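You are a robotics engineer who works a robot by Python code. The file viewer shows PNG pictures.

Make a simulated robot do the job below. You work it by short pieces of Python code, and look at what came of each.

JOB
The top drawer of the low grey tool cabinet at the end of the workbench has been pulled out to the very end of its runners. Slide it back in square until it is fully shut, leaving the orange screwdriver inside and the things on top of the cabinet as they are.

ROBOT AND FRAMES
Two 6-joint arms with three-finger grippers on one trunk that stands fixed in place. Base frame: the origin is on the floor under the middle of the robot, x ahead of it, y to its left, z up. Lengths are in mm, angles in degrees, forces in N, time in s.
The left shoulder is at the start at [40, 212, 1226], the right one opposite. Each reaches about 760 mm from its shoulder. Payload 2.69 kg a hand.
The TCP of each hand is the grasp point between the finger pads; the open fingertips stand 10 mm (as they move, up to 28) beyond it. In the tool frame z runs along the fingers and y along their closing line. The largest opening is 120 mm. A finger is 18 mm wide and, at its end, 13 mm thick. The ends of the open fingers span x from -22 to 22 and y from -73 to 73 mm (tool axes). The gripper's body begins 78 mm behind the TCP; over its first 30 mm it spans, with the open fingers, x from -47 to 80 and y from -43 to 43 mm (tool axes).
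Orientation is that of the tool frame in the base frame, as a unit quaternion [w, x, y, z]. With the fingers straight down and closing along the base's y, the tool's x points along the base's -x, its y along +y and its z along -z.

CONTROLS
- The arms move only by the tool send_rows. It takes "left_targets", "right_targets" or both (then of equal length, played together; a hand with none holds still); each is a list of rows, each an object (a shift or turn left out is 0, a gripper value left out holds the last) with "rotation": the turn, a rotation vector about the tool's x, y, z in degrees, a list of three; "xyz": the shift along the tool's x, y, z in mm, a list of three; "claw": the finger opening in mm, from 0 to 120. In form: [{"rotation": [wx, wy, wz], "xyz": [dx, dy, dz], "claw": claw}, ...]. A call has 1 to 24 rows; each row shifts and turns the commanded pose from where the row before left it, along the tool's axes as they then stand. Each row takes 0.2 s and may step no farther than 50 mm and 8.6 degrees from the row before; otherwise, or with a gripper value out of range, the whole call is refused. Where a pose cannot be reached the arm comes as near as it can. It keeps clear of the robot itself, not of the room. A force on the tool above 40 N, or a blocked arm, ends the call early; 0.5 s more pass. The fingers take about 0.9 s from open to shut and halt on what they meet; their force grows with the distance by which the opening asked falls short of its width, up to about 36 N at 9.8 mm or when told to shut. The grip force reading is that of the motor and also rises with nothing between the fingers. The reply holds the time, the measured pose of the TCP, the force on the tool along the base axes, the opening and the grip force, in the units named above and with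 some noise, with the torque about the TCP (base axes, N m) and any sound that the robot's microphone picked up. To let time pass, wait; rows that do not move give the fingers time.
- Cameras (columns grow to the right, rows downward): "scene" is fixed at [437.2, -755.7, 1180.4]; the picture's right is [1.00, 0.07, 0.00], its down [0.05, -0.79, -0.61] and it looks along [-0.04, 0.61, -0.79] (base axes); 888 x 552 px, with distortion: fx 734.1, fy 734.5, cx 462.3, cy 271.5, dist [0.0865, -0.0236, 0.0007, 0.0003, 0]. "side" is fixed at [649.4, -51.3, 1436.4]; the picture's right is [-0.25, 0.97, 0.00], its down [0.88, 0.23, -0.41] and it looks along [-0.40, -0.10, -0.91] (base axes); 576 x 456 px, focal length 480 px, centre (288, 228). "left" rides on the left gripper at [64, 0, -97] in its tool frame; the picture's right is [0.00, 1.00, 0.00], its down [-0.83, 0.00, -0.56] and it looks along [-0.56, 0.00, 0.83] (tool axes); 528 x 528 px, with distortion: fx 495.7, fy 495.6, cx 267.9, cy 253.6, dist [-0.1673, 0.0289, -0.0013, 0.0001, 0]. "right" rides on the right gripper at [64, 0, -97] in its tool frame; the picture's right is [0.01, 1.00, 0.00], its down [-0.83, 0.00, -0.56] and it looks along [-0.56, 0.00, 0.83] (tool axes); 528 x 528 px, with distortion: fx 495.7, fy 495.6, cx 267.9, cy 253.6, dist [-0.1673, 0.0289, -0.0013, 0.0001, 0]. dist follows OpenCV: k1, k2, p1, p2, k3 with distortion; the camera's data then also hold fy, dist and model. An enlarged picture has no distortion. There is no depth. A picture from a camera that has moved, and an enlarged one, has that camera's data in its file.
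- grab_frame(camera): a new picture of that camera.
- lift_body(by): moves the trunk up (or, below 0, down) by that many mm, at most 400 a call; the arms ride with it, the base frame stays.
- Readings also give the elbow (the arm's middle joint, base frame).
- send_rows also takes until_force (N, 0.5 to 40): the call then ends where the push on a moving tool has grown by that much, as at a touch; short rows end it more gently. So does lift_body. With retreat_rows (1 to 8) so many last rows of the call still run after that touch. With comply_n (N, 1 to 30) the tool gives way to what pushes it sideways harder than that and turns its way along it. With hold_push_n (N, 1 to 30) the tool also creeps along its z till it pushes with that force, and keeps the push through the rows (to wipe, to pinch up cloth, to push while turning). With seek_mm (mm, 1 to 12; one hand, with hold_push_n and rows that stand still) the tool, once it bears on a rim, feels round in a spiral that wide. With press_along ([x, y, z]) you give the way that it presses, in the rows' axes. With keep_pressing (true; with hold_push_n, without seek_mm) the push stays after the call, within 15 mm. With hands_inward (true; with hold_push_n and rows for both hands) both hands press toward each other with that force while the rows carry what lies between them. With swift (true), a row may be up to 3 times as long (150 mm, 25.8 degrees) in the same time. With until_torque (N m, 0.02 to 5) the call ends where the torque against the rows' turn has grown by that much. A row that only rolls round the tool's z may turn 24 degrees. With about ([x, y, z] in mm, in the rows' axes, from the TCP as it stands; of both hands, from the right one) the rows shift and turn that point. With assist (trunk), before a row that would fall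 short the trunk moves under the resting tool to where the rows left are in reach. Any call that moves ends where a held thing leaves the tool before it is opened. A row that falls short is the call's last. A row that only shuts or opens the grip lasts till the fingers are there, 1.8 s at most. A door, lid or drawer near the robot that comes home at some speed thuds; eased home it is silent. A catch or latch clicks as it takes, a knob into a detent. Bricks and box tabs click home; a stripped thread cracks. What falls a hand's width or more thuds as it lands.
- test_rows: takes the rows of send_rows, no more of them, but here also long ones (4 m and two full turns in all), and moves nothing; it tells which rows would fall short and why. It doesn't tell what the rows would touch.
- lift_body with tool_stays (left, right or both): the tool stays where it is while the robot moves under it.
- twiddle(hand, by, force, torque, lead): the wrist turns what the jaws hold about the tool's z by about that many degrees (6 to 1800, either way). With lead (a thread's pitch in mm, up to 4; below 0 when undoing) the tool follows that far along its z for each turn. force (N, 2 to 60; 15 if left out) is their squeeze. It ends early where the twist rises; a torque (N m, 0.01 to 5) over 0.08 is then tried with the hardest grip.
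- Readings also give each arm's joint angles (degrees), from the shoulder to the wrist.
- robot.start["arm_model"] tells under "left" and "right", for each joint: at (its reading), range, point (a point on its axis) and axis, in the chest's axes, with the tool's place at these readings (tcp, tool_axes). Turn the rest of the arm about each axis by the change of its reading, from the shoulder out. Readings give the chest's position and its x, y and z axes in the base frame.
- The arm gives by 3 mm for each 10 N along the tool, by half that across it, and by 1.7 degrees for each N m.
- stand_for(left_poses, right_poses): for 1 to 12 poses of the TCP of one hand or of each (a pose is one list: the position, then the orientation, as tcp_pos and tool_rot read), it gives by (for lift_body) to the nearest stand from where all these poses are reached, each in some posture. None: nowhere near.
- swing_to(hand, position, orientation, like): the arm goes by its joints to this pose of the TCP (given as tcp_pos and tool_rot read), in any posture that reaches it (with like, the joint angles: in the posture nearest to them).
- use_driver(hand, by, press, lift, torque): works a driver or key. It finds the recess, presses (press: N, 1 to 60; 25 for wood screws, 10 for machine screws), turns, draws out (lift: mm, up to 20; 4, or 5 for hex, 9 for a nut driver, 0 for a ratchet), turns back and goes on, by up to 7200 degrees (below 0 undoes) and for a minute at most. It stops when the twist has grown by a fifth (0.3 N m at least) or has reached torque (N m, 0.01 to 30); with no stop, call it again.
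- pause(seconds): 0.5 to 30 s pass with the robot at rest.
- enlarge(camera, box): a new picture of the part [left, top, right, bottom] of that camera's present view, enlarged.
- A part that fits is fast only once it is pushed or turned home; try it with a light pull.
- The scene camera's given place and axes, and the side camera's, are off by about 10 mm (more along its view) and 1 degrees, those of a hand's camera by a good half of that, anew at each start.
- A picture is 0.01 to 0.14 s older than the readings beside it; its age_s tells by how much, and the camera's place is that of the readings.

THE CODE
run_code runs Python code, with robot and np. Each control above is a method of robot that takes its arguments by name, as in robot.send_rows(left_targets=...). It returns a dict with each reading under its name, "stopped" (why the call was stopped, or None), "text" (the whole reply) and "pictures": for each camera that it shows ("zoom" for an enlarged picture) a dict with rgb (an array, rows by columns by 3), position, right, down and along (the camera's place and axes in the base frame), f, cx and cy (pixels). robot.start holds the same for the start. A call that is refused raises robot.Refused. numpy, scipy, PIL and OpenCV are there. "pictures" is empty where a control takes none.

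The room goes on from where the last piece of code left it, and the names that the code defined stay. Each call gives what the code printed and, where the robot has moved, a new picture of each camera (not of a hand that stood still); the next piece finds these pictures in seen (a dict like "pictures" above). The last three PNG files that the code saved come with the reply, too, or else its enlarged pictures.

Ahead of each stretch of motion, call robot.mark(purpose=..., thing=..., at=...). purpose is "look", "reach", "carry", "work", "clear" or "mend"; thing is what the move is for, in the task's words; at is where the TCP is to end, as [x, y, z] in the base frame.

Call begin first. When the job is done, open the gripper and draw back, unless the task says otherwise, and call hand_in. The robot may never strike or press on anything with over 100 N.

Request:
begin()

```text
The code runs in /workdir/runs/start0.
t: 0.0
left_tcp_pos: [356.8, 211.9, 800.1]
left_tool_rot: [0.0, 0.0, 1.0, 0.0]
left_force: [-1.2, -0.7, -0.2]
left_torque: [0.01, -0.01, 0.02]
left_opening: 119.9
left_grasp_force: 0.1
left_joint angles: [12.0, 0.0, 0.0, 103.2, 0.0, -115.2, 0.0]
left_elbow: [127.7, 212.0, 943.7]
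right_tcp_pos: [314.4, -374.5, 802.4]
right_tool_rot: [0.0, 0.0, 1.0, 0.0]
right_force: [0.0, -0.1, -0.3]
right_torque: [0.03, -0.01, 0.04]
right_opening: 119.9
right_grasp_force: 0.1
right_joint angles: [2.2, 37.2, 0.0, 102.5, 38.1, -102.1, 7.7]
right_elbow: [77.4, -388.0, 994.1]
trunk travel left (down, up): [-354.0, 144.0]
chest position: [0.3, 0.9, 1227.1]
chest axes: [[1.0, 0.0, -0.0001], [0.0, 1.0, 0.0001], [0.0001, -0.0001, 1.0]]
at 0 s; pictures: scene, right, left, side
```

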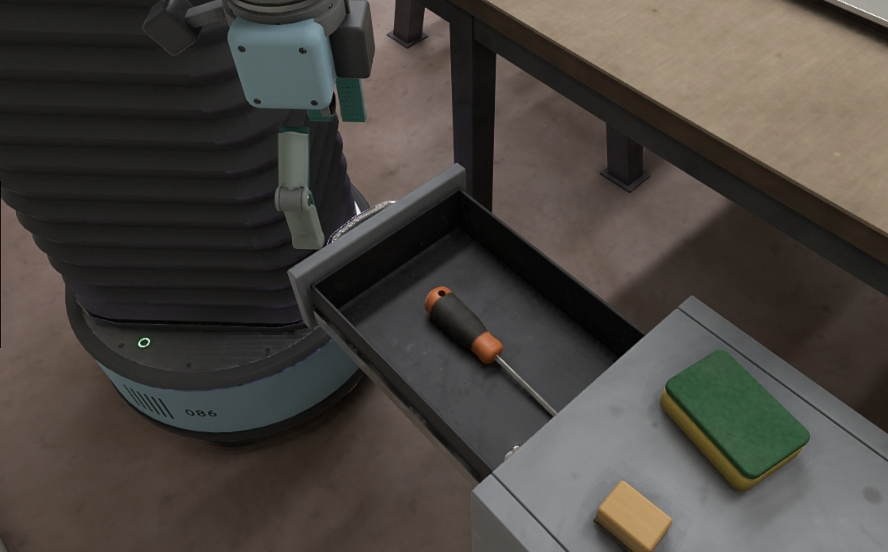

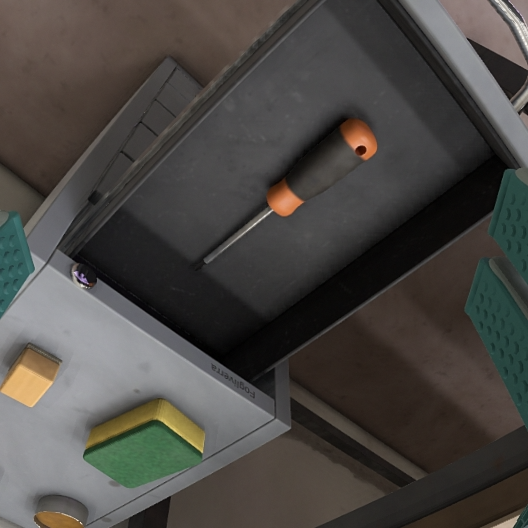

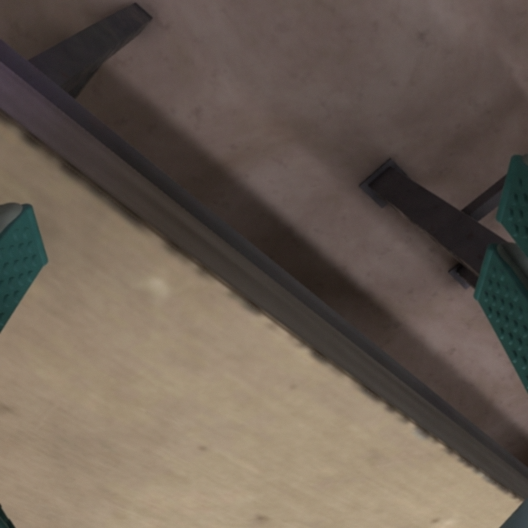

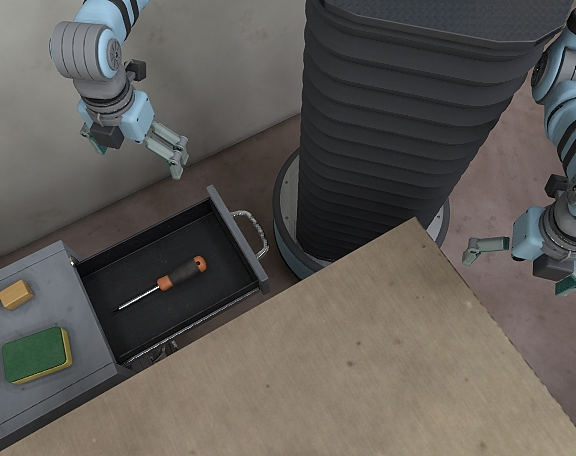

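```python
print(robot.start.keys())
for k,p in robot.start['pictures'].items():
    print(k,{a:b for a,b in p.items() if a!='rgb'})
print(robot.start['arm_model'])
from PIL import Image
z1=robot.enlarge(camera='side',box=[180,160,310,310])
z2=robot.enlarge(camera='scene',box=[270,140,490,340])
z3=robot.enlarge(camera='side',box=[30,200,200,400])
for z in (z1,z2,z3):
    print({a:b for a,b in z['pictures']['zoom'].items() if a!='rgb'}, z['pictures']['zoom']['rgb'].shape)
```

```text
dict_keys(['stopped', 'text', 't', 'left_tcp_pos', 'left_tool_rot', 'left_force', 'left_torque', 'left_opening', 'left_grasp_force', 'left_joint angles', 'left_elbow', 'right_tcp_pos', 'right_tool_rot', 'right_force', 'right_torque', 'right_opening', 'right_grasp_force', 'right_joint angles', 'right_elbow', 'trunk travel left (down, up)', 'chest position', 'chest axes', 'pictures', 'arm_model'])
scene {'position': array([ 437.2, -755.7, 1180.4]), 'right': array([0.9977, 0.0681, 0.    ]), 'down': array([ 0.0537, -0.7868, -0.6149]), 'along': array([-0.0419,  0.6134, -0.7886]), 'f': 734.1, 'cx': 462.3, 'cy': 271.5, 'fy': 734.5, 'dist': array([ 0.0865, -0.0236,  0.0007,  0.0003,  0.    ]), 'model': 'radial', 'age_s': 0.117}
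right {'position': array([ 249.9, -374.5,  898.4]), 'right': array([-5.5e-03,  1.0e+00,  5.0e-04]), 'down': array([0.8314, 0.0043, 0.5556]), 'along': array([ 0.5556,  0.0035, -0.8314]), 'f': 495.7, 'cx': 267.9, 'cy': 253.6, 'fy': 495.6, 'dist': array([-1.673e-01,  2.890e-02, -1.300e-03,  1.000e-04,  0.000e+00]), 'model': 'radial', 'age_s': 0.029}
left {'position': array([294.2, 212.6, 898.2]), 'right': array([4.5e-03, 1.0e+00, 1.0e-04]), 'down': array([ 0.8301, -0.0038,  0.5576]), 'along': array([ 0.5576, -0.0024, -0.8301]), 'f': 495.7, 'cx': 267.9, 'cy': 253.6, 'fy': 495.6, 'dist': array([-1.673e-01,  2.890e-02, -1.300e-03,  1.000e-04,  0.000e+00]), 'model': 'radial', 'age_s': 0.033}
side {'position': array([ 649.4,  -51.3, 1436.4]), 'right': array([-0.249 ,  0.9685,  0.    ]), 'down': array([ 0.8839,  0.2272, -0.4087]), 'along': array([-0.3959, -0.1018, -0.9126]), 'f': 480.1, 'cx': 288.0, 'cy': 228.0, 'age_s': 0.089}
{'left': {'at': [12.05, 0.0, 0.0, 103.24, 0.0, -115.17, 0.0], 'range': [[-66.0, 170.0], [-23.0, 147.0], [0.0, 0.0], [2.0, 144.0], [-164.0, 164.0], [-115.0, 115.0], [-172.0, 172.0]], 'point': [[39.8, 147.5, 0.1], [39.8, 212.2, 0.1], [58.2, 212.2, -85.9], [128.2, 212.2, -280.8], [209.1, 212.2, -273.2], [356.0, 212.2, -203.8], [356.1, 212.2, -258.8]], 'axis': [[0.0, -1.0, 0.0001], [0.9779, 0.0, 0.2089], [0.0, 0.0, 0.0], [0.0, -1.0, 0.0001], [-0.9041, 0.0, -0.4273], [0.0, -1.0, 0.0001], [-0.0022, 0.0001, 1.0]], 'slides': [False, False, False, False, False, False, False], 'tcp': [356.5, 212.2, -424.2], 'tool_axes': [[-1.0, 0.0, -0.0022], [0.0, 1.0, -0.0001], [0.0022, -0.0001, -1.0]]}, 'right': {'at': [2.16, 37.15, 0.0, 102.53, 38.1, -102.11, 7.66], 'range': [[-66.0, 170.0], [-23.0, 147.0], [0.0, 0.0], [2.0, 144.0], [-164.0, 164.0], [-115.0, 115.0], [-172.0, 172.0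]], 'point': [[39.8, -147.3, 0.1], [39.8, -211.9, 0.1], [42.5, -265.1, -69.9], [76.4, -389.0, -232.3], [157.3, -395.3, -237.6], [314.6, -374.0, -203.5], [314.6, -374.1, -258.5]], 'axis': [[0.0, -1.0, 0.0001], [-0.9993, 0.0, -0.0378], [0.0, 0.0, 0.0], [-0.0229, -0.797, 0.6036], [0.9689, 0.131, 0.2097], [0.1339, -0.991, 0.0004], [-0.0001, -0.0004, -1.0]], 'slides': [False, False, False, False, False, False, False], 'tcp': [314.6, -374.1, -423.9], 'tool_axes': [[-1.0, -0.0005, 0.0001], [-0.0005, 1.0, -0.0004], [-0.0001, -0.0004, -1.0]]}}
{'position': array([ 649.4,  -51.3, 1436.4]), 'right': array([-0.249 ,  0.9685,  0.    ]), 'down': array([ 0.8839,  0.2272, -0.4087]), 'along': array([-0.3959, -0.1018, -0.9126]), 'f': 1459.4, 'cx': 418.7, 'cy': 206.7, 'age_s': 0.089} (456, 576, 3)
{'position': array([ 437.2, -755.7, 1180.4]), 'right': array([0.9977, 0.0681, 0.    ]), 'down': array([ 0.0537, -0.7868, -0.6149]), 'along': array([-0.0419,  0.6134, -0.7886]), 'f': 2021.4, 'cx': 669.0, 'cy': 360.9, 'age_s': 0.117} (549, 888, 3)
{'position': array([ 649.4,  -51.3, 1436.4]), 'right': array([-0.249 ,  0.9685,  0.    ]), 'down': array([ 0.8839,  0.2272, -0.4087]), 'along': array([-0.3959, -0.1018, -0.9126]), 'f': 1094.5, 'cx': 656.6, 'cy': 63.8, 'age_s': 0.089} (456, 576, 3)
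at 0 s; pictures: 002_zoom.png, 003_zoom.png, 004_zoom.png
```

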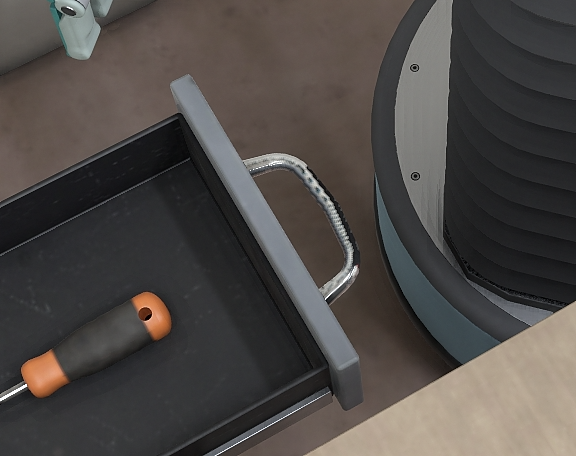

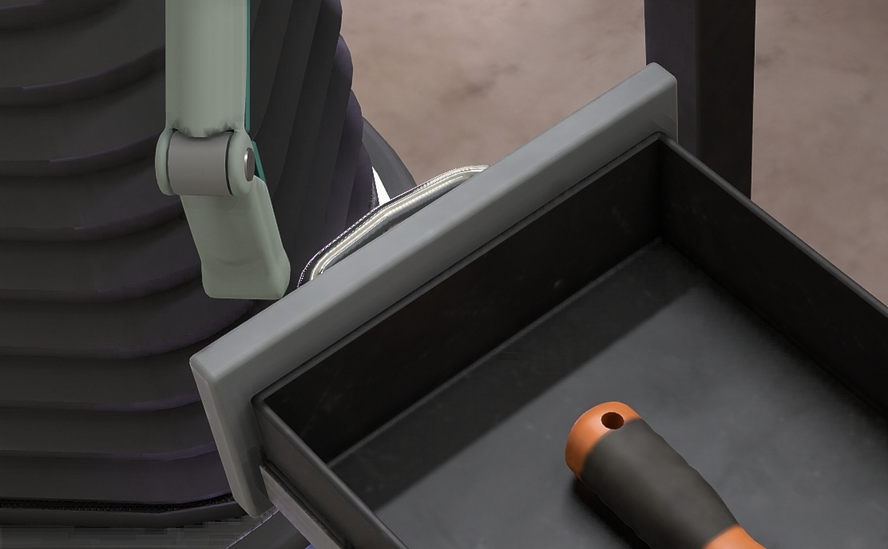

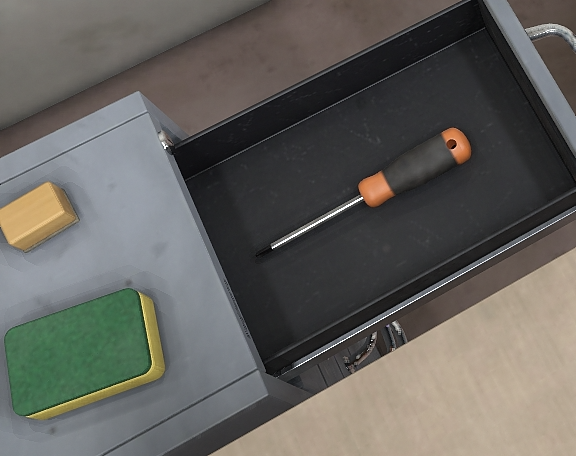

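```python
import cv2
def ray(p,u,v):
    if 'dist' in p:
        K=np.array([[p['f'],0,p['cx']],[0,p.get('fy',p['f']),p['cy']],[0,0,1]])
        x,y=cv2.undistortPointsIter(np.array([[[u,v]]],float),K,np.array(p['dist']),None,None,(3,100,1e-9))[0,0]
    else:
        x=(u-p['cx'])/p['f'];y=(v-p['cy'])/p['f']
    d=x*np.array(p['right'])+y*np.array(p['down'])+np.array(p['along'])
    return np.array(p['position'],float),d/np.linalg.norm(d)
def tri(*rs):
    A=np.zeros((3,3));b=np.zeros(3)
    for o,d in rs:
        M=np.eye(3)-np.outer(d,d);A+=M;b+=M@o
    X=np.linalg.solve(A,b)
    return X.round(1),[round(float(np.linalg.norm(np.cross(X-o,d))),1) for o,d in rs]
def onz(r,z):
    o,d=r;return (o+d*(z-o[2])/d[2]).round(1)
def proj(p,X):
    X=np.array(X,float)-p['position'];c=np.array([X@p['right'],X@p['down'],X@p['along']])
    K=np.array([[p['f'],0,p['cx']],[0,p.get('fy',p['f']),p['cy']],[0,0,1]])
    return cv2.projectPoints(c[None],np.zeros(3),np.zeros(3),K,np.array(p.get('dist',np.zeros(5))))[0][0,0].round(1)
P=robot.start['pictures'];Z1=z1['pictures']['zoom'];Z2=z2['pictures']['zoom'];Z3=z3['pictures']['zoom']
print('front far(-y) top outer',tri(ray(Z1,189,74),ray(Z2,190,357)))
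print('front (+y) top outer',tri(ray(Z1,359,358),ray(Z2,655,63)))
print('front far(-y) top inner',tri(ray(Z1,171,84),ray(Z2,212,381)))
print('front (+y) top inner',tri(ray(Z1,339,371),ray(Z2,677,79)))
print('screwdriver hole',tri(ray(Z1,146,314),ray(Z2,612,420),ray(P['right'],361,150)))
print('cab corner -y',tri(ray(Z3,138,92),ray(P['scene'],472,490)))
print('cab corner +y',tri(ray(Z3,270,398),ray(P['scene'],692,296),ray(P['right'],291,427)))
print('drawer side -y front inner',tri(ray(Z1,181,115),ray(Z2,257,401)))
print('drawer side +y front inner',tri(ray(Z1,329,366),ray(Z2,661,135),ray(P['right'],502,160)))
z4=robot.enlarge(camera='right',box=[0,180,330,510])
z5=robot.enlarge(camera='right',box=[328,0,528,200])
z6=robot.enlarge(camera='scene',box=[440,270,888,552])
```

```text
front far(-y) top outer (array([ 231.8, -314. ,  599.7]), [0.1, 0.1])
front (+y) top outer (array([ 391.6, -153.9,  603.5]), [1.3, 1.3])
front far(-y) top inner (array([ 241.5, -323.5,  598.5]), [0.3, 0.3])
front (+y) top inner (array([ 401.8, -163.1,  603.8]), [1.9, 1.9])
screwdriver hole (array([ 384.8, -302. ,  557.1]), [2.6, 1.0, 3.4])
cab corner -y (array([ 427.9, -537.5,  628. ]), [2.0, 2.0])
cab corner +y (array([ 619.3, -345.8,  627.7]), [2.4, 4.9, 6.5])
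drawer side -y front inner (array([ 252.7, -316.3,  578.2]), [0.8, 0.8])
drawer side +y front inner (array([ 391.8, -180.4,  569.3]), [5.3, 14.3, 18.1])
at 0 s; pictures: 005_zoom.png, 006_zoom.png, 007_zoom.png
```

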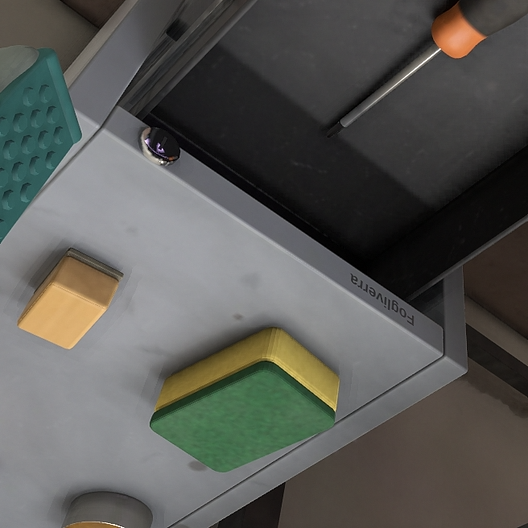

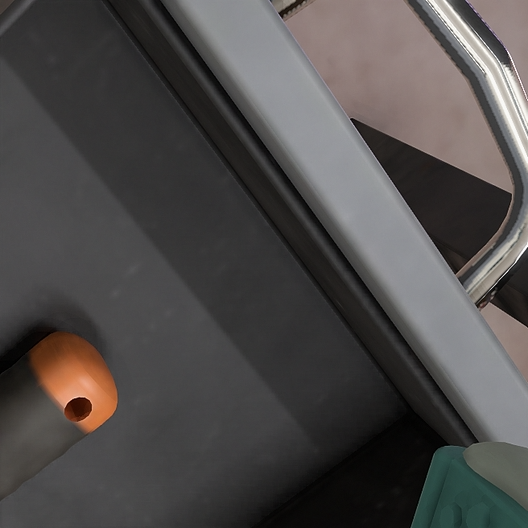

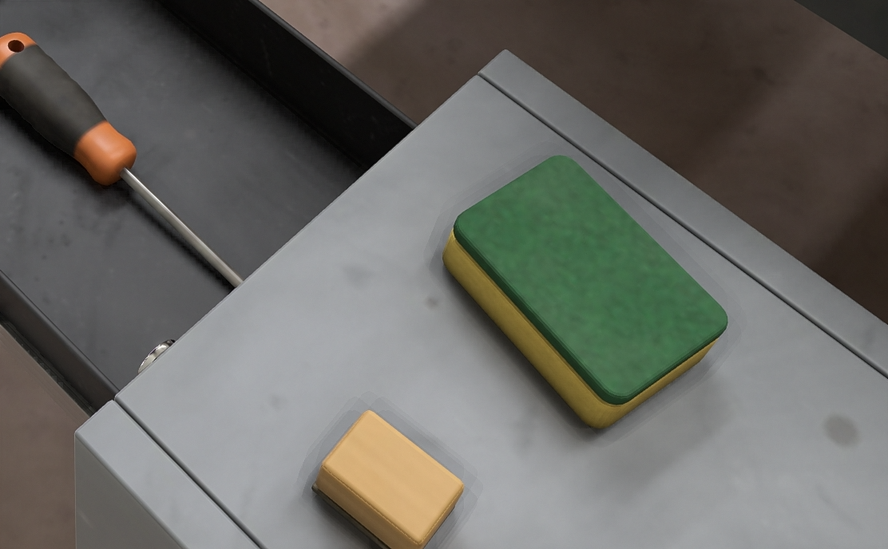

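```python
Z4=z4['pictures']['zoom'];Z5=z5['pictures']['zoom'];Z6=z6['pictures']['zoom']
d=np.array([1,-1,0])/2**.5; l=np.array([1,1,0])/2**.5
def uv(X): X=np.array(X); return np.array([X@d,X@l,X[2]]).round(1)
def W(u,v,z): return u*d+v*l+np.array([0,0,z])
for n,X in dict(f1=[231.8,-314,599.7],f2=[391.6,-153.9,603.5],c1=[427.9,-537.5,628],c2=[619.3,-345.8,627.7]).items(): print(n,uv(X))
# handle: search the bar's centre line as seen in the three views
for z in range(545,590,5):
    print(z,'side',uv(onz(ray(Z1,333,215),z)),uv(onz(ray(Z1,305,175),z)),uv(onz(ray(Z1,351,255),z)),'scene',uv(onz(ray(Z2,385,214),z)),'right',uv(onz(ray(Z5,462,38),z)))
    print('    legs',uv(onz(ray(Z1,246,168),z)),uv(onz(ray(Z1,324,294),z)),uv(onz(ray(Z5,470,290),z)))
print('front bottom',tri(ray(Z1,362,402),ray(Z2,678,150)))
for z in (590,600,610): print('right cam front',z,uv(onz(ray(Z5,270,2),z)),uv(onz(ray(Z5,526,385),z)))
for z in (618,628,638): print('right cam cab',z,uv(onz(ray(Z4,443,358),z)),uv(onz(ray(Z4,102,128),z)))
for z in range(700,800,20): print('bench',z,uv(onz(ray(P['side'],415,217),z)),uv(onz(ray(P['side'],200,333),z)),uv(onz(ray(P['scene'],700,143),z)),uv(onz(ray(P['left'],260,305),z)))
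print('block',tri(ray(Z6,370,410),ray(Z3,50,182)), 'sponge',tri(ray(Z6,455,222),ray(Z3,135,290)))
za=robot.enlarge(camera='right',box=[40,40,220,260])
zb=robot.enlarge(camera='side',box=[60,80,200,190])
zc=robot.enlarge(camera='side',box=[110,320,200,390])
```

```text
f1 [385.9 -58.1 599.7]
f2 [385.7 168.1 603.5]
c1 [682.6 -77.5 628. ]
c2 [682.4 193.4 627.7]
545 side [344.6  55.3 545. ] [346.6  19.9 545. ] [348.5  86.5 545. ] scene [332.   61.7 545. ] right [349.7  52.4 545. ]
    legs [378.4  -5.1 545. ] [377.2 101.5 545. ] [381.8 116.5 545. ]
550 side [345.6  57.3 550. ] [347.4  22.1 550. ] [349.3  88.4 550. ] scene [336.   59.4 550. ] right [350.9  50.4 550. ]
    legs [379.1  -2.6 550. ] [377.9 103.2 550. ] [382.6 113.6 550. ]
555 side [346.3  59.4 555. ] [348.3  24.4 555. ] [350.2  90.3 555. ] scene [340.   57.2 555. ] right [352.2  48.4 555. ]
    legs [ 3.797e+02 -3.000e-01  5.550e+02] [378.5 105.  555. ] [383.5 110.8 555. ]
560 side [347.3  61.4 560. ] [349.1  26.7 560. ] [351.   92.2 560. ] scene [344.   54.9 560. ] right [353.6  46.4 560. ]
    legs [380.4   2.1 560. ] [379.2 106.8 560. ] [384.3 107.8 560. ]
565 side [348.   63.5 565. ] [349.9  28.9 565. ] [351.9  94.  565. ] scene [348.1  52.7 565. ] right [354.8  44.4 565. ]
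    legs [381.1   4.6 565. ] [379.9 108.6 565. ] [385.2 105.  565. ]
570 side [348.9  65.6 570. ] [350.7  31.1 570. ] [352.6  96.  570. ] scene [352.1  50.4 570. ] right [356.2  42.5 570. ]
    legs [381.7   6.9 570. ] [380.6 110.5 570. ] [386. 102. 570.]
575 side [349.8  67.7 575. ] [351.6  33.4 575. ] [353.5  97.8 575. ] scene [356.2  48.2 575. ] right [357.4  40.5 575. ]
    legs [382.4   9.3 575. ] [381.2 112.2 575. ] [386.9  99.2 575. ]
580 side [350.6  69.7 580. ] [352.4  35.7 580. ] [354.3  99.7 580. ] scene [360.1  45.9 580. ] right [358.8  38.5 580. ]
    legs [383.   11.7 580. ] [381.9 114.1 580. ] [387.7  96.2 580. ]
585 side [351.5  71.8 585. ] [353.2  38.  585. ] [355.2 101.6 585. ] scene [364.2  43.6 585. ] right [360.1  36.5 585. ]
    legs [383.7  14.1 585. ] [382.5 115.9 585. ] [388.6  93.4 585. ]
front bottom (array([ 401.7, -150.9,  549.8]), [2.1, 2.1])
right cam front 590 [389.5  -3.9 590. ] [391.2 125.7 590. ]
right cam front 600 [391.3  -6.6 600. ] [392.9 118.7 600. ]
right cam front 610 [392.9  -9.4 610. ] [394.5 111.8 610. ]
right cam cab 618 [695.5 177.3 618. ] [691.7 -59.4 618. ]
right cam cab 628 [686.4 167.9 628. ] [682.8 -60.4 628. ]
right cam cab 638 [677.3 158.5 638. ] [673.9 -61.5 638. ]
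bench 700 [131.6 231.  700. ] [533.3 222.  700. ] [593.  292.6 700. ] [178.  471.9 700. ]
bench 720 [141.5 236.2 720. ] [532.2 227.5 720. ] [603.4 271.  720. ] [165.8 460.4 720. ]
bench 740 [151.4 241.5 740. ] [531.2 232.9 740. ] [613.8 249.5 740. ] [153.7 448.9 740. ]
bench 760 [161.2 246.6 760. ] [530.2 238.4 760. ] [624.3 227.9 760. ] [141.6 437.4 760. ]
bench 780 [171.1 251.9 780. ] [529.1 243.9 780. ] [634.7 206.3 780. ] [129.5 426.  780. ]
block (array([ 528.3, -540.6,  678.4]), [8.1, 8.1]) sponge (array([ 577.4, -453.2,  661.5]), [1.6, 1.6])
at 0 s; pictures: 008_zoom.png, 009_zoom.png, 010_zoom.png
```

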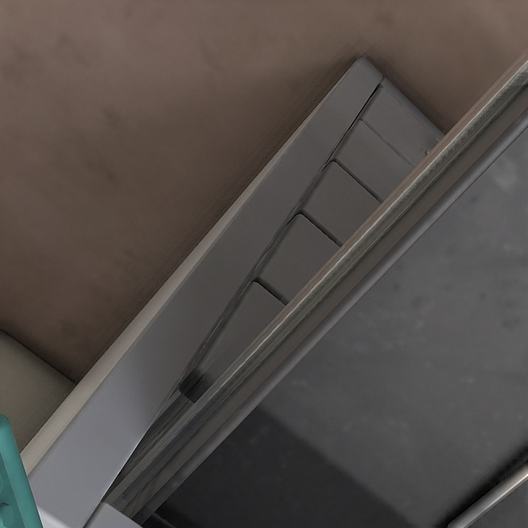

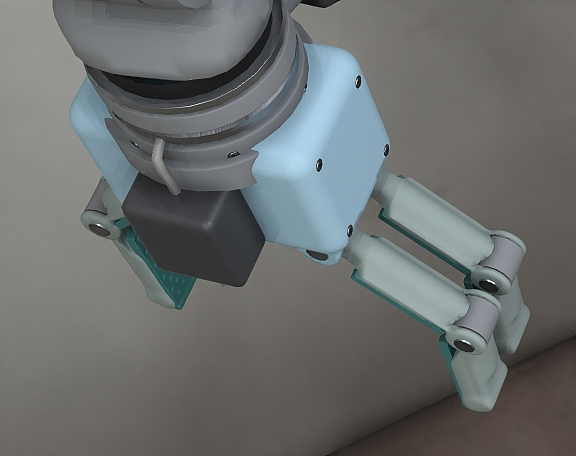

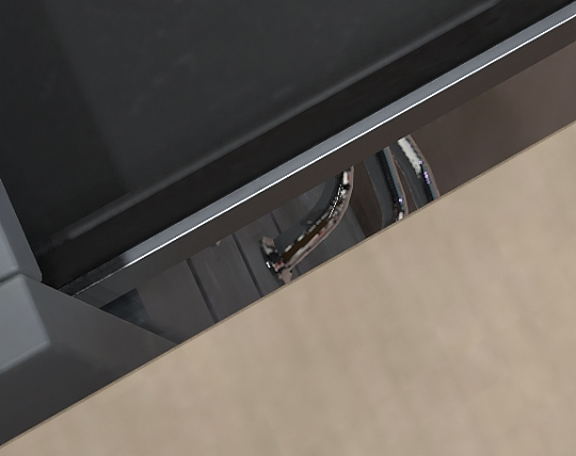

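```python
from scipy.spatial.transform import Rotation as R
def q2R(q): return R.from_quat([q[1],q[2],q[3],q[0]])
def R2q(r): x=r.as_quat(); return [float(x[3]),float(x[0]),float(x[1]),float(x[2])]
def ori(tilt,yaw=-45):
    t=np.radians(tilt); dd=np.array([np.cos(np.radians(yaw)),np.sin(np.radians(yaw)),0])
    z=dd*np.sin(t)+np.array([0,0,-np.cos(t)]); y=np.cross([0,0,1],dd); x=np.cross(y,z)
    return R.from_matrix(np.c_[x,y,z])
for pt in [(300,115),(200,165),(10,252)]: print('wall foot',uv(onz(ray(P['side'],*pt),0)))
for pt in [(415,217),(500,328),(574,426)]: print('bench end',uv(onz(ray(P['side'],*pt),750)))
for pt in [(20,130),(260,305),(520,490)]: print('bench end L',uv(onz(ray(P['left'],*pt),750)))
for tilt in (15,20,25,30,35,40):
    poses=[list(W(u,49,568))+R2q(ori(tilt)) for u in (305,400,500,580,635)]
    r=robot.stand_for(right_poses=poses); print(tilt,r['text'])
    r=robot.stand_for(right_poses=poses[-1:]); print('  end only',r['text'])
for h in (40,80,120,150):
    print(h,robot.test_rows(left_targets=[dict(xyz=[0,0,-h])])['text'])
```

```text
wall foot [-100.6 -499.2    0. ]
wall foot [ 309.6 -493.9   -0. ]
wall foot [ 978.5 -511.9    0. ]
bench end [156.3 244.1 750. ]
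bench end [157.5 448.  750. ]
bench end [159.5 597.6 750. ]
bench end L [150.7 337.6 750. ]
bench end L [147.6 443.2 750. ]
bench end L [143.8 660.6 750. ]
15 by: None
  end only by: -300.0
20 by: None
  end only by: -300.0
25 by: None
  end only by: -300.0
30 by: None
  end only by: -300.0
35 by: None
  end only by: -300.0
40 by: None
  end only by: -300.0
40 left hand would fall short: row 1 (row 1: joint 5 at its end (1 is at the shoulder); short by 40.0 mm and 0.0 degrees; the last pose is in reach with the trunk moved by 50.0 mm; with assist the robot looks for a place from which the rows are in reach)
80 left hand would fall short: row 1 (row 1: joint 5 at its end (1 is at the shoulder); short by 80.0 mm and 0.0 degrees; the last pose is in reach with the trunk moved by 100.0 mm; with assist the robot looks for a place from which the rows are in reach)
120 left hand would fall short: row 1 (row 1: joint 5 at its end (1 is at the shoulder); short by 120.0 mm and 0.0 degrees; no clear posture reaches the last pose from here; it does with the tool turned by [-30.0, 0.0, 0.0] degrees about the base axes; with assist the robot looks for a place from which the rows are in reach)
150 left hand would fall short: row 1 (row 1: joint 5 at its end (1 is at the shoulder); short by 150.0 mm and 0.0 degrees; no clear posture reaches the last pose from here; it does with the tool turned by [-21.0, -21.0, 0.0] degrees about the base axes; with assist the robot looks for a place from which the rows are in reach)
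at 0 s; pictures: scene, side
```

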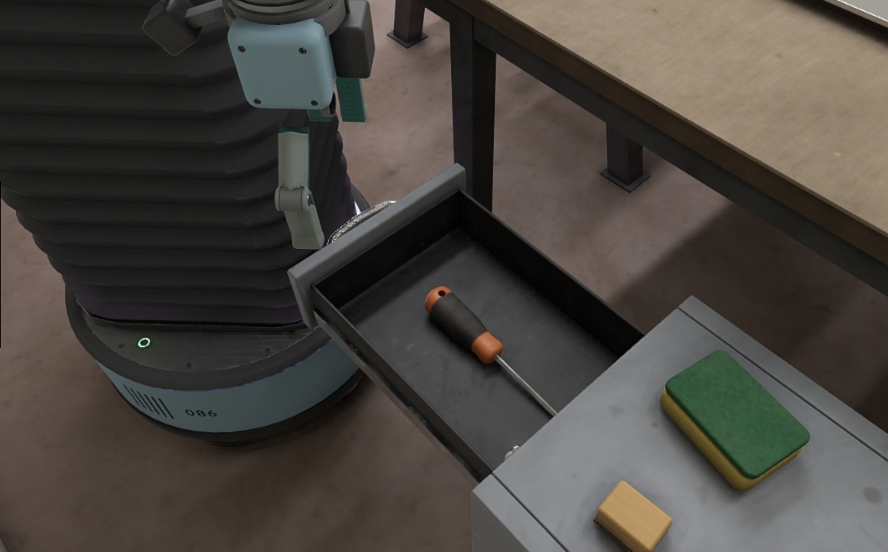

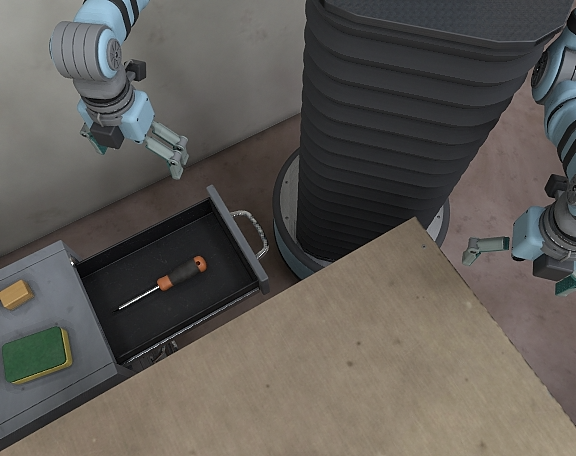

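```python
from scipy.optimize import least_squares
AM=robot.start['arm_model']
def fk(side,q,cz=1227.1):
    m=AM[side];Rr=np.eye(3);t=np.zeros(3);pts=[]
    for i in range(7):
        p=np.array(m['point'][i]);pts.append(Rr@p+t+[0,0,cz])
        a=np.array(m['axis'][i])
        if np.linalg.norm(a)<.5: continue
        Ri=R.from_rotvec(a/np.linalg.norm(a)*np.radians(q[i]-m['at'][i])).as_matrix()
        t=Rr@(p-Ri@p)+t;Rr=Rr@Ri
    return Rr@np.array(m['tcp'])+t+[0,0,cz],Rr@np.array(m['tool_axes']).T,pts
def ik(side,p,r,cz,q0=None):
    m=AM[side];idx=[0,1,3,4,5,6];q0=np.array(m['at'] if q0 is None else q0,float)
    lo=np.array([m['range'][i][0] for i in idx]);hi=np.array([m['range'][i][1] for i in idx])
    def f(x):
        q=np.zeros(7);q[idx]=x;P_,R_,_=fk(side,q,cz)
        return np.r_[P_-p,300*(R.from_matrix(R_)*r.inv()).as_rotvec()]
    s=least_squares(f,np.clip(q0[idx],lo+.01,hi-.01),bounds=(lo,hi));q=np.zeros(7);q[idx]=s.x
    return q,np.linalg.norm(s.fun)
np.set_printoptions(suppress=True,precision=1,linewidth=150)
for by in (-120,-150,-180,-210,-250,-300):
    for (u,tilt) in ((305,0),(305,15),(635,15),(635,25),(635,35)):
        q,e=ik('right',W(u,49,568),ori(tilt),1227+by);print(by,u,tilt,q,round(e,1),'elbow',uv(fk('right',q,1227+by)[2][3]))
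for tilt in (-10,0,5,10,15,25):
    for u in (305,320,350):
        print(tilt,u,robot.stand_for(right_poses=[list(W(u,49,568))+R2q(ori(tilt))])['text'],end=' | ')
    print()
for sgn in (45,-135):
  for tilt in (0,10,20,30):
    r=R.from_rotvec(-l*np.radians(tilt))*ori(0,sgn)
    print(sgn,tilt,r.as_matrix()[:,2]*10,[robot.stand_for(right_poses=[list(W(u,55,568))+R2q(r)])['text'] for u in (315,350,645)])
```

```text
-120 305 0 [-11.   -6.5   0.  101.1  -6.3 -90.   43.7] 0.0 elbow [ 134.6 -118.4  815.9]
-120 305 15 [-18.8 -15.7   0.  103.7 -25.2 -73.2  43.3] 0.0 elbow [  76.1 -111.6  831. ]
-120 635 15 [ 45.2  17.4   0.   12.    5.4 -45.4  30.5] 7.9 elbow [394.2 -29.7 929.6]
-120 635 25 [ 32.7  15.6   0.   33.   -3.1 -46.9  40.5] 0.0 elbow [358.1 -53.  884.5]
-120 635 35 [ 25.3  13.4   0.   42.1 -15.8 -42.2  51.4] 0.0 elbow [329.8 -65.8 861. ]
-150 305 0 [-11.3  -7.3   0.  108.5  -7.2 -97.   42.7] 0.0 elbow [ 130.6 -116.5  786.5]
-150 305 15 [-19.8 -17.9   0.  111.3 -26.2 -78.9  39.5] 0.0 elbow [  66.1 -106.5  805.1]
-150 635 15 [ 38.2  18.6   0.   32.9   6.9 -60.1  32.1] 0.0 elbow [380.9 -50.9 875.8]
-150 635 25 [ 27.7  16.9   0.   49.3  -0.8 -58.3  39.9] 0.0 elbow [347.9 -72.3 841.7]
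-150 635 35 [ 21.4  14.6   0.   56.  -12.  -52.   48. ] 0.0 elbow [321.5 -82.5 823. ]
-180 305 0 [ -10.9   -8.2    0.   115.2   -8.3 -104.1   41.4] 0.0 elbow [ 128.9 -111.6  756.9]
-180 305 15 [-20.1 -20.4   0.  118.3 -27.9 -84.3  35.4] 0.0 elbow [ 57.5 -97.8 779.5]
-180 635 15 [ 34.1  19.9   0.   47.4   8.3 -70.8  33.4] 0.0 elbow [374.2 -66.9 834.5]
-180 635 25 [ 25.6  18.2   0.   59.9   0.7 -66.8  39.6] 0.0 elbow [345.5 -83.8 807.9]
-180 635 35 [ 19.4  15.8   0.   66.1  -9.5 -60.1  46. ] 0.0 elbow [319.3 -93.3 790.3]
-210 305 0 [  -9.7   -9.3    0.   121.4   -9.8 -111.3   39.8] 0.0 elbow [ 129.5 -103.6  727.2]
-210 305 15 [-19.6 -23.    0.  124.7 -29.9 -89.8  30.9] 0.9 elbow [ 51.5 -86.3 753.5]
-210 635 15 [ 32.6  21.3   0.   56.9   9.4 -78.8  34.3] 0.0 elbow [373.8 -76.3 801.9]
-210 635 25 [ 24.7  19.5   0.   68.    2.1 -74.2  39.4] 0.0 elbow [347.  -91.5 777.8]
-210 635 35 [ 18.6  17.1   0.   74.2  -7.6 -67.3  44.5] 0.0 elbow [ 320.8 -100.7  760.5]
-250 305 0 [  -9.9  -14.1    0.   128.2  -16.5 -115.    34.9] 17.0 elbow [112.3 -86.5 692.2]
-250 305 15 [-16.7 -23.    0.  132.7 -30.1 -99.9  26.5] 10.2 elbow [ 61.  -76.8 710.6]
-250 635 15 [ 32.5  23.    0.   66.1  10.8 -87.9  35.1] 0.0 elbow [378.  -83.6 764.4]
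-250 635 25 [ 25.1  21.3   0.   76.6   3.8 -83.1  39.2] 0.0 elbow [353.  -97.5 741.5]
-250 635 35 [ 18.9  18.9   0.   83.   -5.4 -76.2  43. ] 0.0 elbow [ 327.1 -106.7  723.6]
-300 305 0 [ -11.1  -23.     0.   135.8  -28.1 -115.    25.2] 44.8 elbow [ 79.7 -58.  656.9]
-300 305 15 [ -10.3  -23.     0.   141.4  -33.  -113.8   20.3] 19.2 elbow [ 82.3 -55.5 656.6]
-300 635 15 [ 34.4  24.9   0.   74.3  12.5 -97.9  35.8] 0.0 elbow [387.9 -86.6 723.5]
-300 635 25 [ 27.3  23.4   0.   84.6   5.8 -93.2  38.9] 0.0 elbow [365.1 -99.6 700.8]
-300 635 35 [ 20.9  21.1   0.   91.5  -2.9 -86.6  41.4] 0.0 elbow [ 340.  -108.8  681.5]
-10 305 by: -100.0 | -10 320 by: -100.0 | -10 350 by: -200.0 | 
0 305 by: None | 0 320 by: -100.0 | 0 350 by: -100.0 | 
5 305 by: None | 5 320 by: None | 5 350 by: -100.0 | 
10 305 by: None | 10 320 by: None | 10 350 by: -100.0 | 
15 305 by: None | 15 320 by: None | 15 350 by: None | 
25 305 by: None | 25 320 by: None | 25 350 by: None | 
45 0 [  0.   0. -10.] ['by: -100.0', 'by: -100.0', 'by: None']
45 10 [ 1.2 -1.2 -9.8] ['by: None', 'by: -100.0', 'by: -300.0']
45 20 [ 2.4 -2.4 -9.4] ['by: None', 'by: None', 'by: -300.0']
45 30 [ 3.5 -3.5 -8.7] ['by: None', 'by: None', 'by: -300.0']
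-135 0 [  0.   0. -10.] ['by: -100.0', 'by: -100.0', 'by: None']
-135 10 [ 1.2 -1.2 -9.8] ['by: None', 'by: -100.0', 'by: -300.0']
-135 20 [ 2.4 -2.4 -9.4] ['by: None', 'by: None', 'by: -300.0']
-135 30 [ 3.5 -3.5 -8.7] ['by: None', 'by: None', 'by: -300.0']
at 0 s; pictures: scene, side
```

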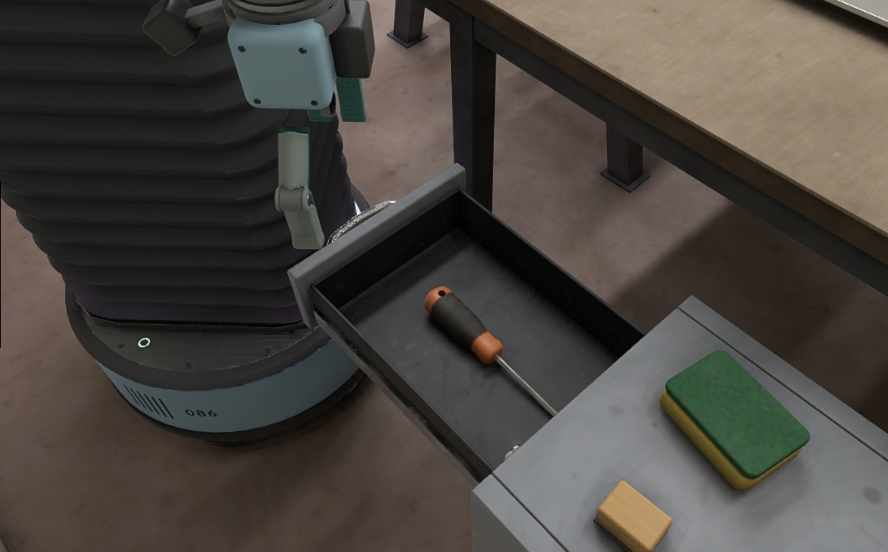

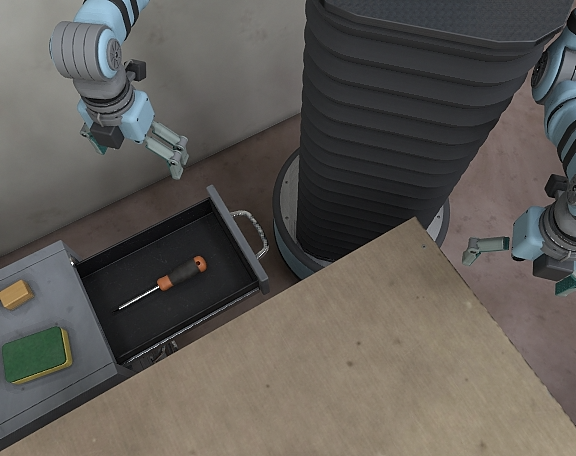

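```python
def rows_from(p0,r0,poses,claw=None):
    out=[];p0=np.array(p0,float)
    for p,r in poses:
        row=dict(xyz=[float(a) for a in r0.inv().apply(np.array(p)-p0)],rotation=[float(a) for a in (r0.inv()*r).as_rotvec(degrees=True)])
        if claw is not None: row['claw']=claw
        out.append(row);p0=np.array(p,float);r0=r
    return out
def ease(n): t=np.arange(1,n+1)/n; return 0.5-0.5*np.cos(np.pi*t)
def line(p0,r0,p1,r1,ss):
    rv=(r0.inv()*r1).as_rotvec();p0=np.array(p0,float);p1=np.array(p1,float)
    return [(p0+(p1-p0)*s,r0*R.from_rotvec(rv*s)) for s in ss]
S=robot.start
pr,rr=np.array(S['right_tcp_pos']),q2R(S['right_tool_rot']);pl,rl=np.array(S['left_tcp_pos']),q2R(S['left_tool_rot'])
pre=W(311,49,723);rpre=ori(-3)
RR=rows_from(pr,rr,line(pr,rr,pre,rpre,ease(9)),claw=0)
LL=rows_from(pl,rl,line(pl,rl,pl+[0,105,0],rl,ease(9)))
print(pre,max(np.linalg.norm(r['xyz']) for r in RR),max(np.linalg.norm(r['rotation']) for r in RR))
print(robot.test_rows(left_targets=LL,right_targets=RR)['text'])
# the push, as seen from the chest (150 mm higher in the present stand)
BAR=np.array([-27,6.5,8.])
def pushpose(ub,tilt,vb=55,zb=565): r=ori(tilt); return W(ub,vb,zb)-r.apply(BAR),r
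seq=line(pr,rr,pre,rpre,[.5,1])+[pushpose(350+s*310,-3+31*s,55,715) for s in np.linspace(0,1,12)]
print(robot.test_rows(right_targets=rows_from(pr,rr,seq,claw=0))['text'])
q=None
for p,r in seq: q,e=ik('right',p,r,1227,q);print(uv(p),q,round(e,1))
```

```text
[ 254.6 -185.3  723. ] 37.12027897128794 7.830613529571083
every row is in reach
every row is in reach
[399.1   3.3 762.7] [  -3.1   17.2    0.   109.2   18.8 -106.3   28.5] 0.0
[311.  49. 723.] [  -8.8   -4.3    0.   107.6   -2.2 -100.9   44. ] 0.0
[323.5  48.5 724.4] [  -7.1   -2.1    0.   106.5    0.  -101.5   44.8] 0.0
[351.2  48.5 723.1] [ -4.8   0.6   0.  104.    0.7 -99.3  45.2] 0.0
[379.   48.5 721.7] [ -2.5   3.    0.  101.1   1.2 -96.8  45.3] 0.0
[406.9  48.5 720.4] [ -0.2   5.3   0.   97.9   1.5 -93.9  45.3] 0.0
[434.9  48.5 719. ] [  2.2   7.4   0.   94.2   1.5 -90.6  45.2] 0.0
[462.9  48.5 717.7] [  4.7   9.2   0.   90.1   1.4 -87.   44.9] 0.0
[491.   48.5 716.3] [  7.3  10.8   0.   85.5   1.  -83.   44.5] 0.0
[519.1  48.5 714.9] [ 10.1  12.2   0.   80.4   0.4 -78.6  44.1] 0.0
[547.3  48.5 713.5] [ 13.2  13.4   0.   74.5  -0.3 -73.7  43.6] 0.0
[575.6  48.5 712.1] [ 16.7  14.4   0.   67.8  -1.3 -68.2  43.1] 0.0
[604.   48.5 710.8] [ 20.7  15.2   0.   59.8  -2.6 -62.   42.8] 0.0
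[632.4  48.5 709.4] [ 25.7  15.8   0.   49.7  -4.4 -54.6  42.6] 0.0
at 0 s; pictures: scene, side
```

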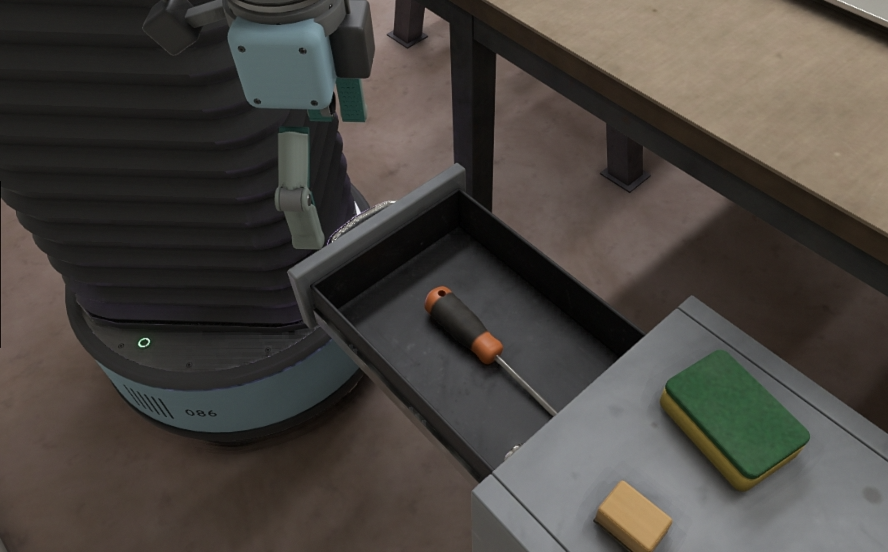

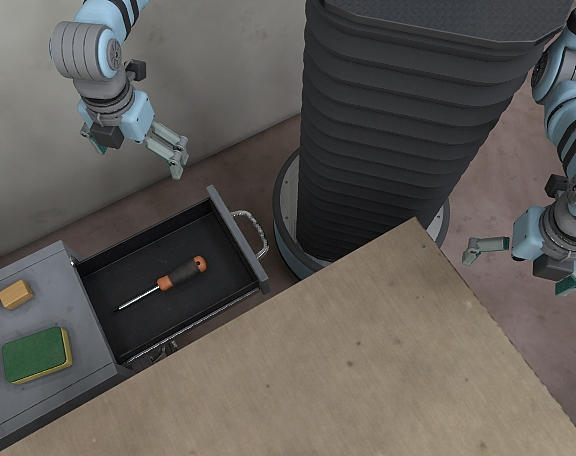

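```python
robot.mark(purpose='reach',thing='top drawer',at=[float(a) for a in pre])
r1=robot.send_rows(left_targets=LL,right_targets=RR)
print(r1['text'])
```

```text
t: 2.3
left_tcp_pos: [355.6, 317.1, 801.5]
left_tool_rot: [0.0, 0.0, 1.0, 0.0]
left_force: [-0.7, -0.5, 0.3]
left_torque: [0.01, 0.02, 0.0]
left_opening: 119.9
left_grasp_force: 0.1
left_joint angles: [11.7, 21.7, 0.0, 98.9, 22.6, -109.8, 3.5]
left_elbow: [121.8, 320.7, 965.3]
right_tcp_pos: [253.6, -184.5, 722.1]
right_tool_rot: [-0.023, 0.382, 0.924, 0.008]
right_force: [0.7, 0.1, 0.5]
right_torque: [-0.02, 0.03, 0.0]
right_opening: 0.0
right_grasp_force: 26.3
right_joint angles: [-9.0, -4.6, 0.0, 107.9, -2.8, -101.1, 43.9]
right_elbow: [20.4, -189.7, 935.4]
left joints allow a turn about the tool's z of: [170.0, -160.0]
right joints allow a turn about the tool's z of: [120.0, -210.0]
trunk travel left (down, up): [-354.0, 144.0]
chest position: [0.2, 1.1, 1227.1]
chest axes: [[1.0, 0.0, 0.0], [0.0, 1.0, -0.0001], [0.0, 0.0001, 1.0]]
at 2 s; pictures: scene, right, left, side
```

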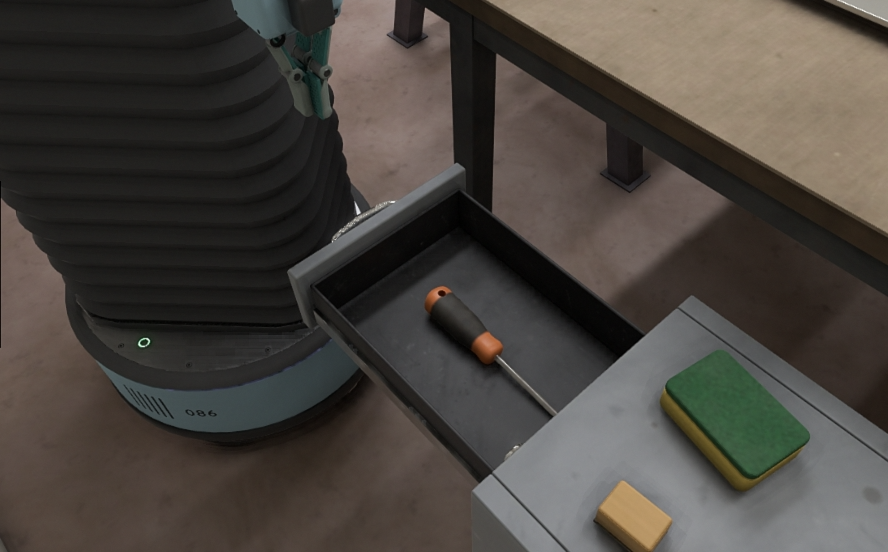

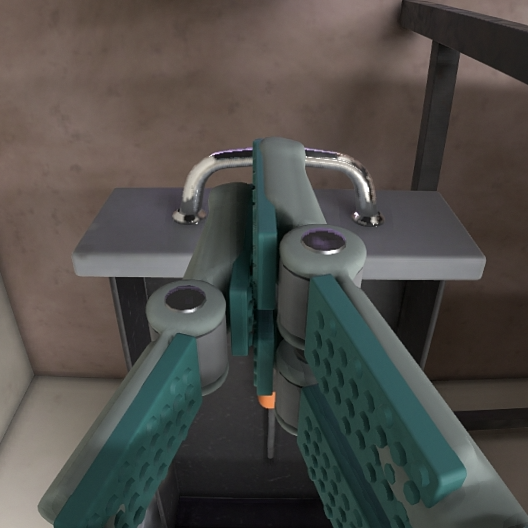

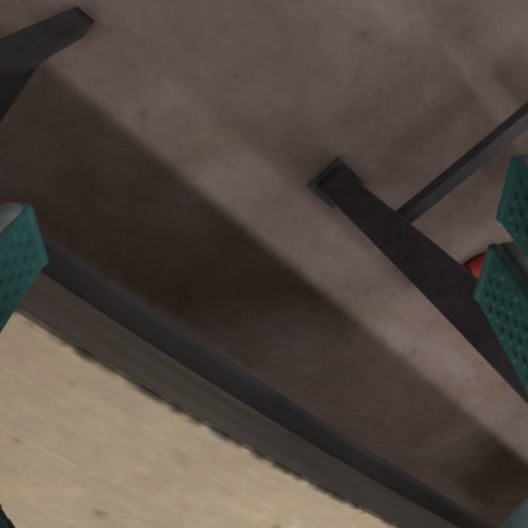

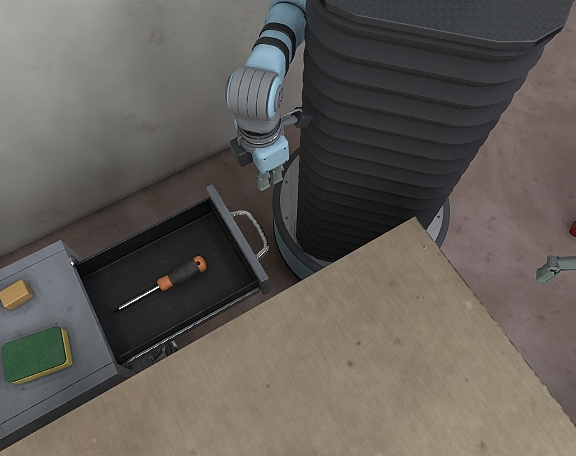

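```python
C=seen['right']
print('red',tri(ray(seen['side'],573,229),ray(seen['left'],478,264)))
print('bench edge',[uv(onz(ray(seen['left'],*pt),750)) for pt in [(30,322),(200,425),(350,515)]])
print('f1',uv(tri(ray(Z1,189,74),ray(Z2,190,357),ray(C,74,254))[0]),'f2',uv(tri(ray(Z1,359,358),ray(Z2,655,63),ray(C,486,257))[0]))
def onu(r,u):
    o,dd=r;return o+dd*(u-o@d)/(dd@d)
for u in (382,386,390):
    print(u,'top corners',uv(onu(ray(C,74,254),u)),uv(onu(ray(C,486,257),u)),'bottom',uv(onu(ray(C,114,188),u)),uv(onu(ray(C,442,191),u)),'feet',uv(onu(ray(C,189,216),u)),uv(onu(ray(C,368,219),u)))
for z in (560,565,570,575): print(z,'bar',uv(onz(ray(C,245,157),z)),uv(onz(ray(C,310,158),z)))
ze=robot.enlarge(camera='right',box=[160,110,400,300])
zf=robot.enlarge(camera='scene',box=[230,0,400,140])
zg=robot.enlarge(camera='side',box=[210,80,340,210])
```

```text
red (array([300.9, 287.9, 867.7]), [39.4, 39.4])
bench edge [array([149.1, 453.1, 750. ]), array([149. , 547.1, 750. ]), array([156.1, 671.8, 750. ])]
f1 [386.1 -57.4 599.5] f2 [385.5 167.3 602.3]
382 top corners [382.  -52.7 606.5] [382.  162.9 607.4] bottom [382.  -54.8 521. ] [382.  164.6 522.8] feet [382.    2.1 562.7] [382.  106.9 565.3]
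386 top corners [386.  -55.8 599.9] [386.  166.3 600.9] bottom [386.  -57.9 511.8] [386.  168.2 513.6] feet [386.    0.6 554.7] [386.  108.6 557.4]
390 top corners [390.  -58.9 593.3] [390.  169.8 594.3] bottom [390.  -61.1 502.6] [390.  171.7 504.5] feet [390.   -0.8 546.8] [390.  110.4 549.5]
560 bar [346.6  35.6 560. ] [346.9  71.7 560. ]
565 bar [344.7  35.9 565. ] [345.1  71.3 565. ]
570 bar [342.9  36.1 570. ] [343.2  70.9 570. ]
575 bar [341.1  36.3 575. ] [341.5  70.4 575. ]
at 2 s; pictures: 076_zoom.png, 077_zoom.png, 078_zoom.png
```

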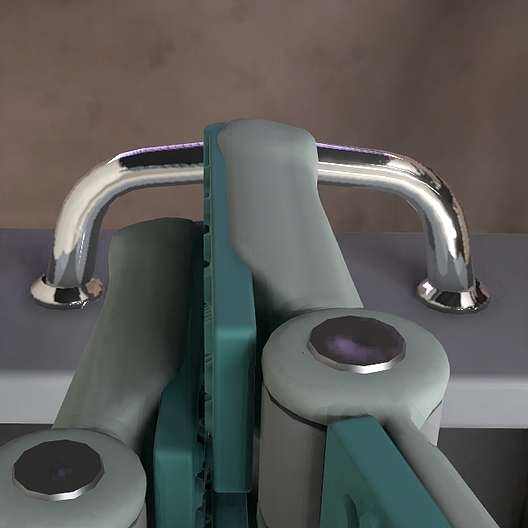

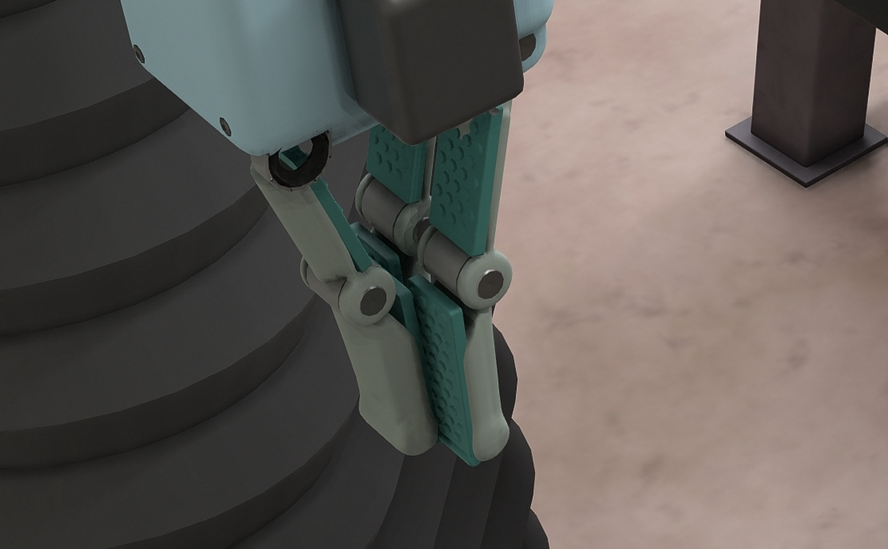

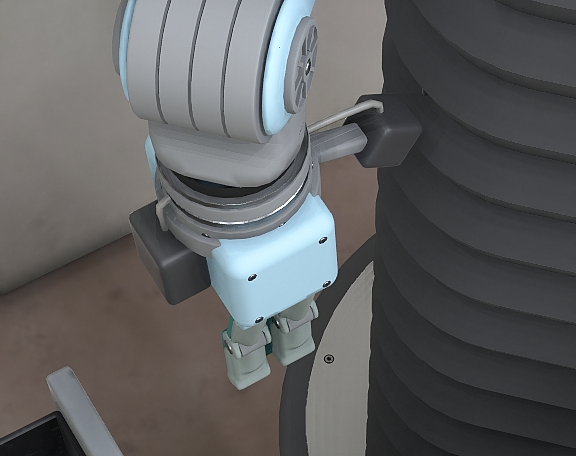

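```python
pr,rr=np.array(r1['right_tcp_pos']),q2R(r1['right_tool_rot'])
o,dd=ray(C,280,139);ot=rr.inv().apply(o-pr);dt=rr.inv().apply(dd)
for x in (22,20,18): print('tip',ot+dt*(x-ot[0])/dt[0])
o,dd=ray(C,322,241);dt=rr.inv().apply(dd);print('knuckle',ot+dt*(23-ot[0])/dt[0])
ZF=zf['pictures']['zoom'];ZG=zg['pictures']['zoom']
X=tri(ray(ZF,490,460),ray(ZG,238,388));print(X,rr.inv().apply(X[0]-pr))
for z in (0,200,400,650): print(z,'side red',onz(ray(seen['side'],573,229),z),'left red',onz(ray(seen['left'],478,264),z))
print('below the left hand in its camera',[proj(seen['left'],[356,317+y,z]) for z in (620,400) for y in (-90,0,90)])
zh=robot.enlarge(camera='side',box=[476,170,576,300])
zi=robot.enlarge(camera='left',box=[400,200,528,328])
```

```text
tip [22.   2.7 12. ]
tip [20.   2.8 17.3]
tip [18.   2.9 22.6]
knuckle [ 23.    8.2 -33.5]
(array([ 267.8, -197.8,  696.7]), [2.8, 2.8]) [-20.7   0.7  24.4]
0 side red [-202.7  693.4    0. ] left red [926.3 792.3   0. ]
200 side red [-84.  589.7 200. ] left red [785.1 686.3 200. ]
400 side red [ 34.6 486.  400. ] left red [643.8 580.3 400. ]
650 side red [182.9 356.4 650. ] left red [467.3 447.9 650. ]
below the left hand in its camera [array([111.3,  73. ]), array([271.2,  69.1]), array([431. ,  71.7]), array([175.5,  17.7]), array([270.1,  15.8]), array([364.7,  16.9])]
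at 2 s; pictures: 079_zoom.png, 080_zoom.png
```

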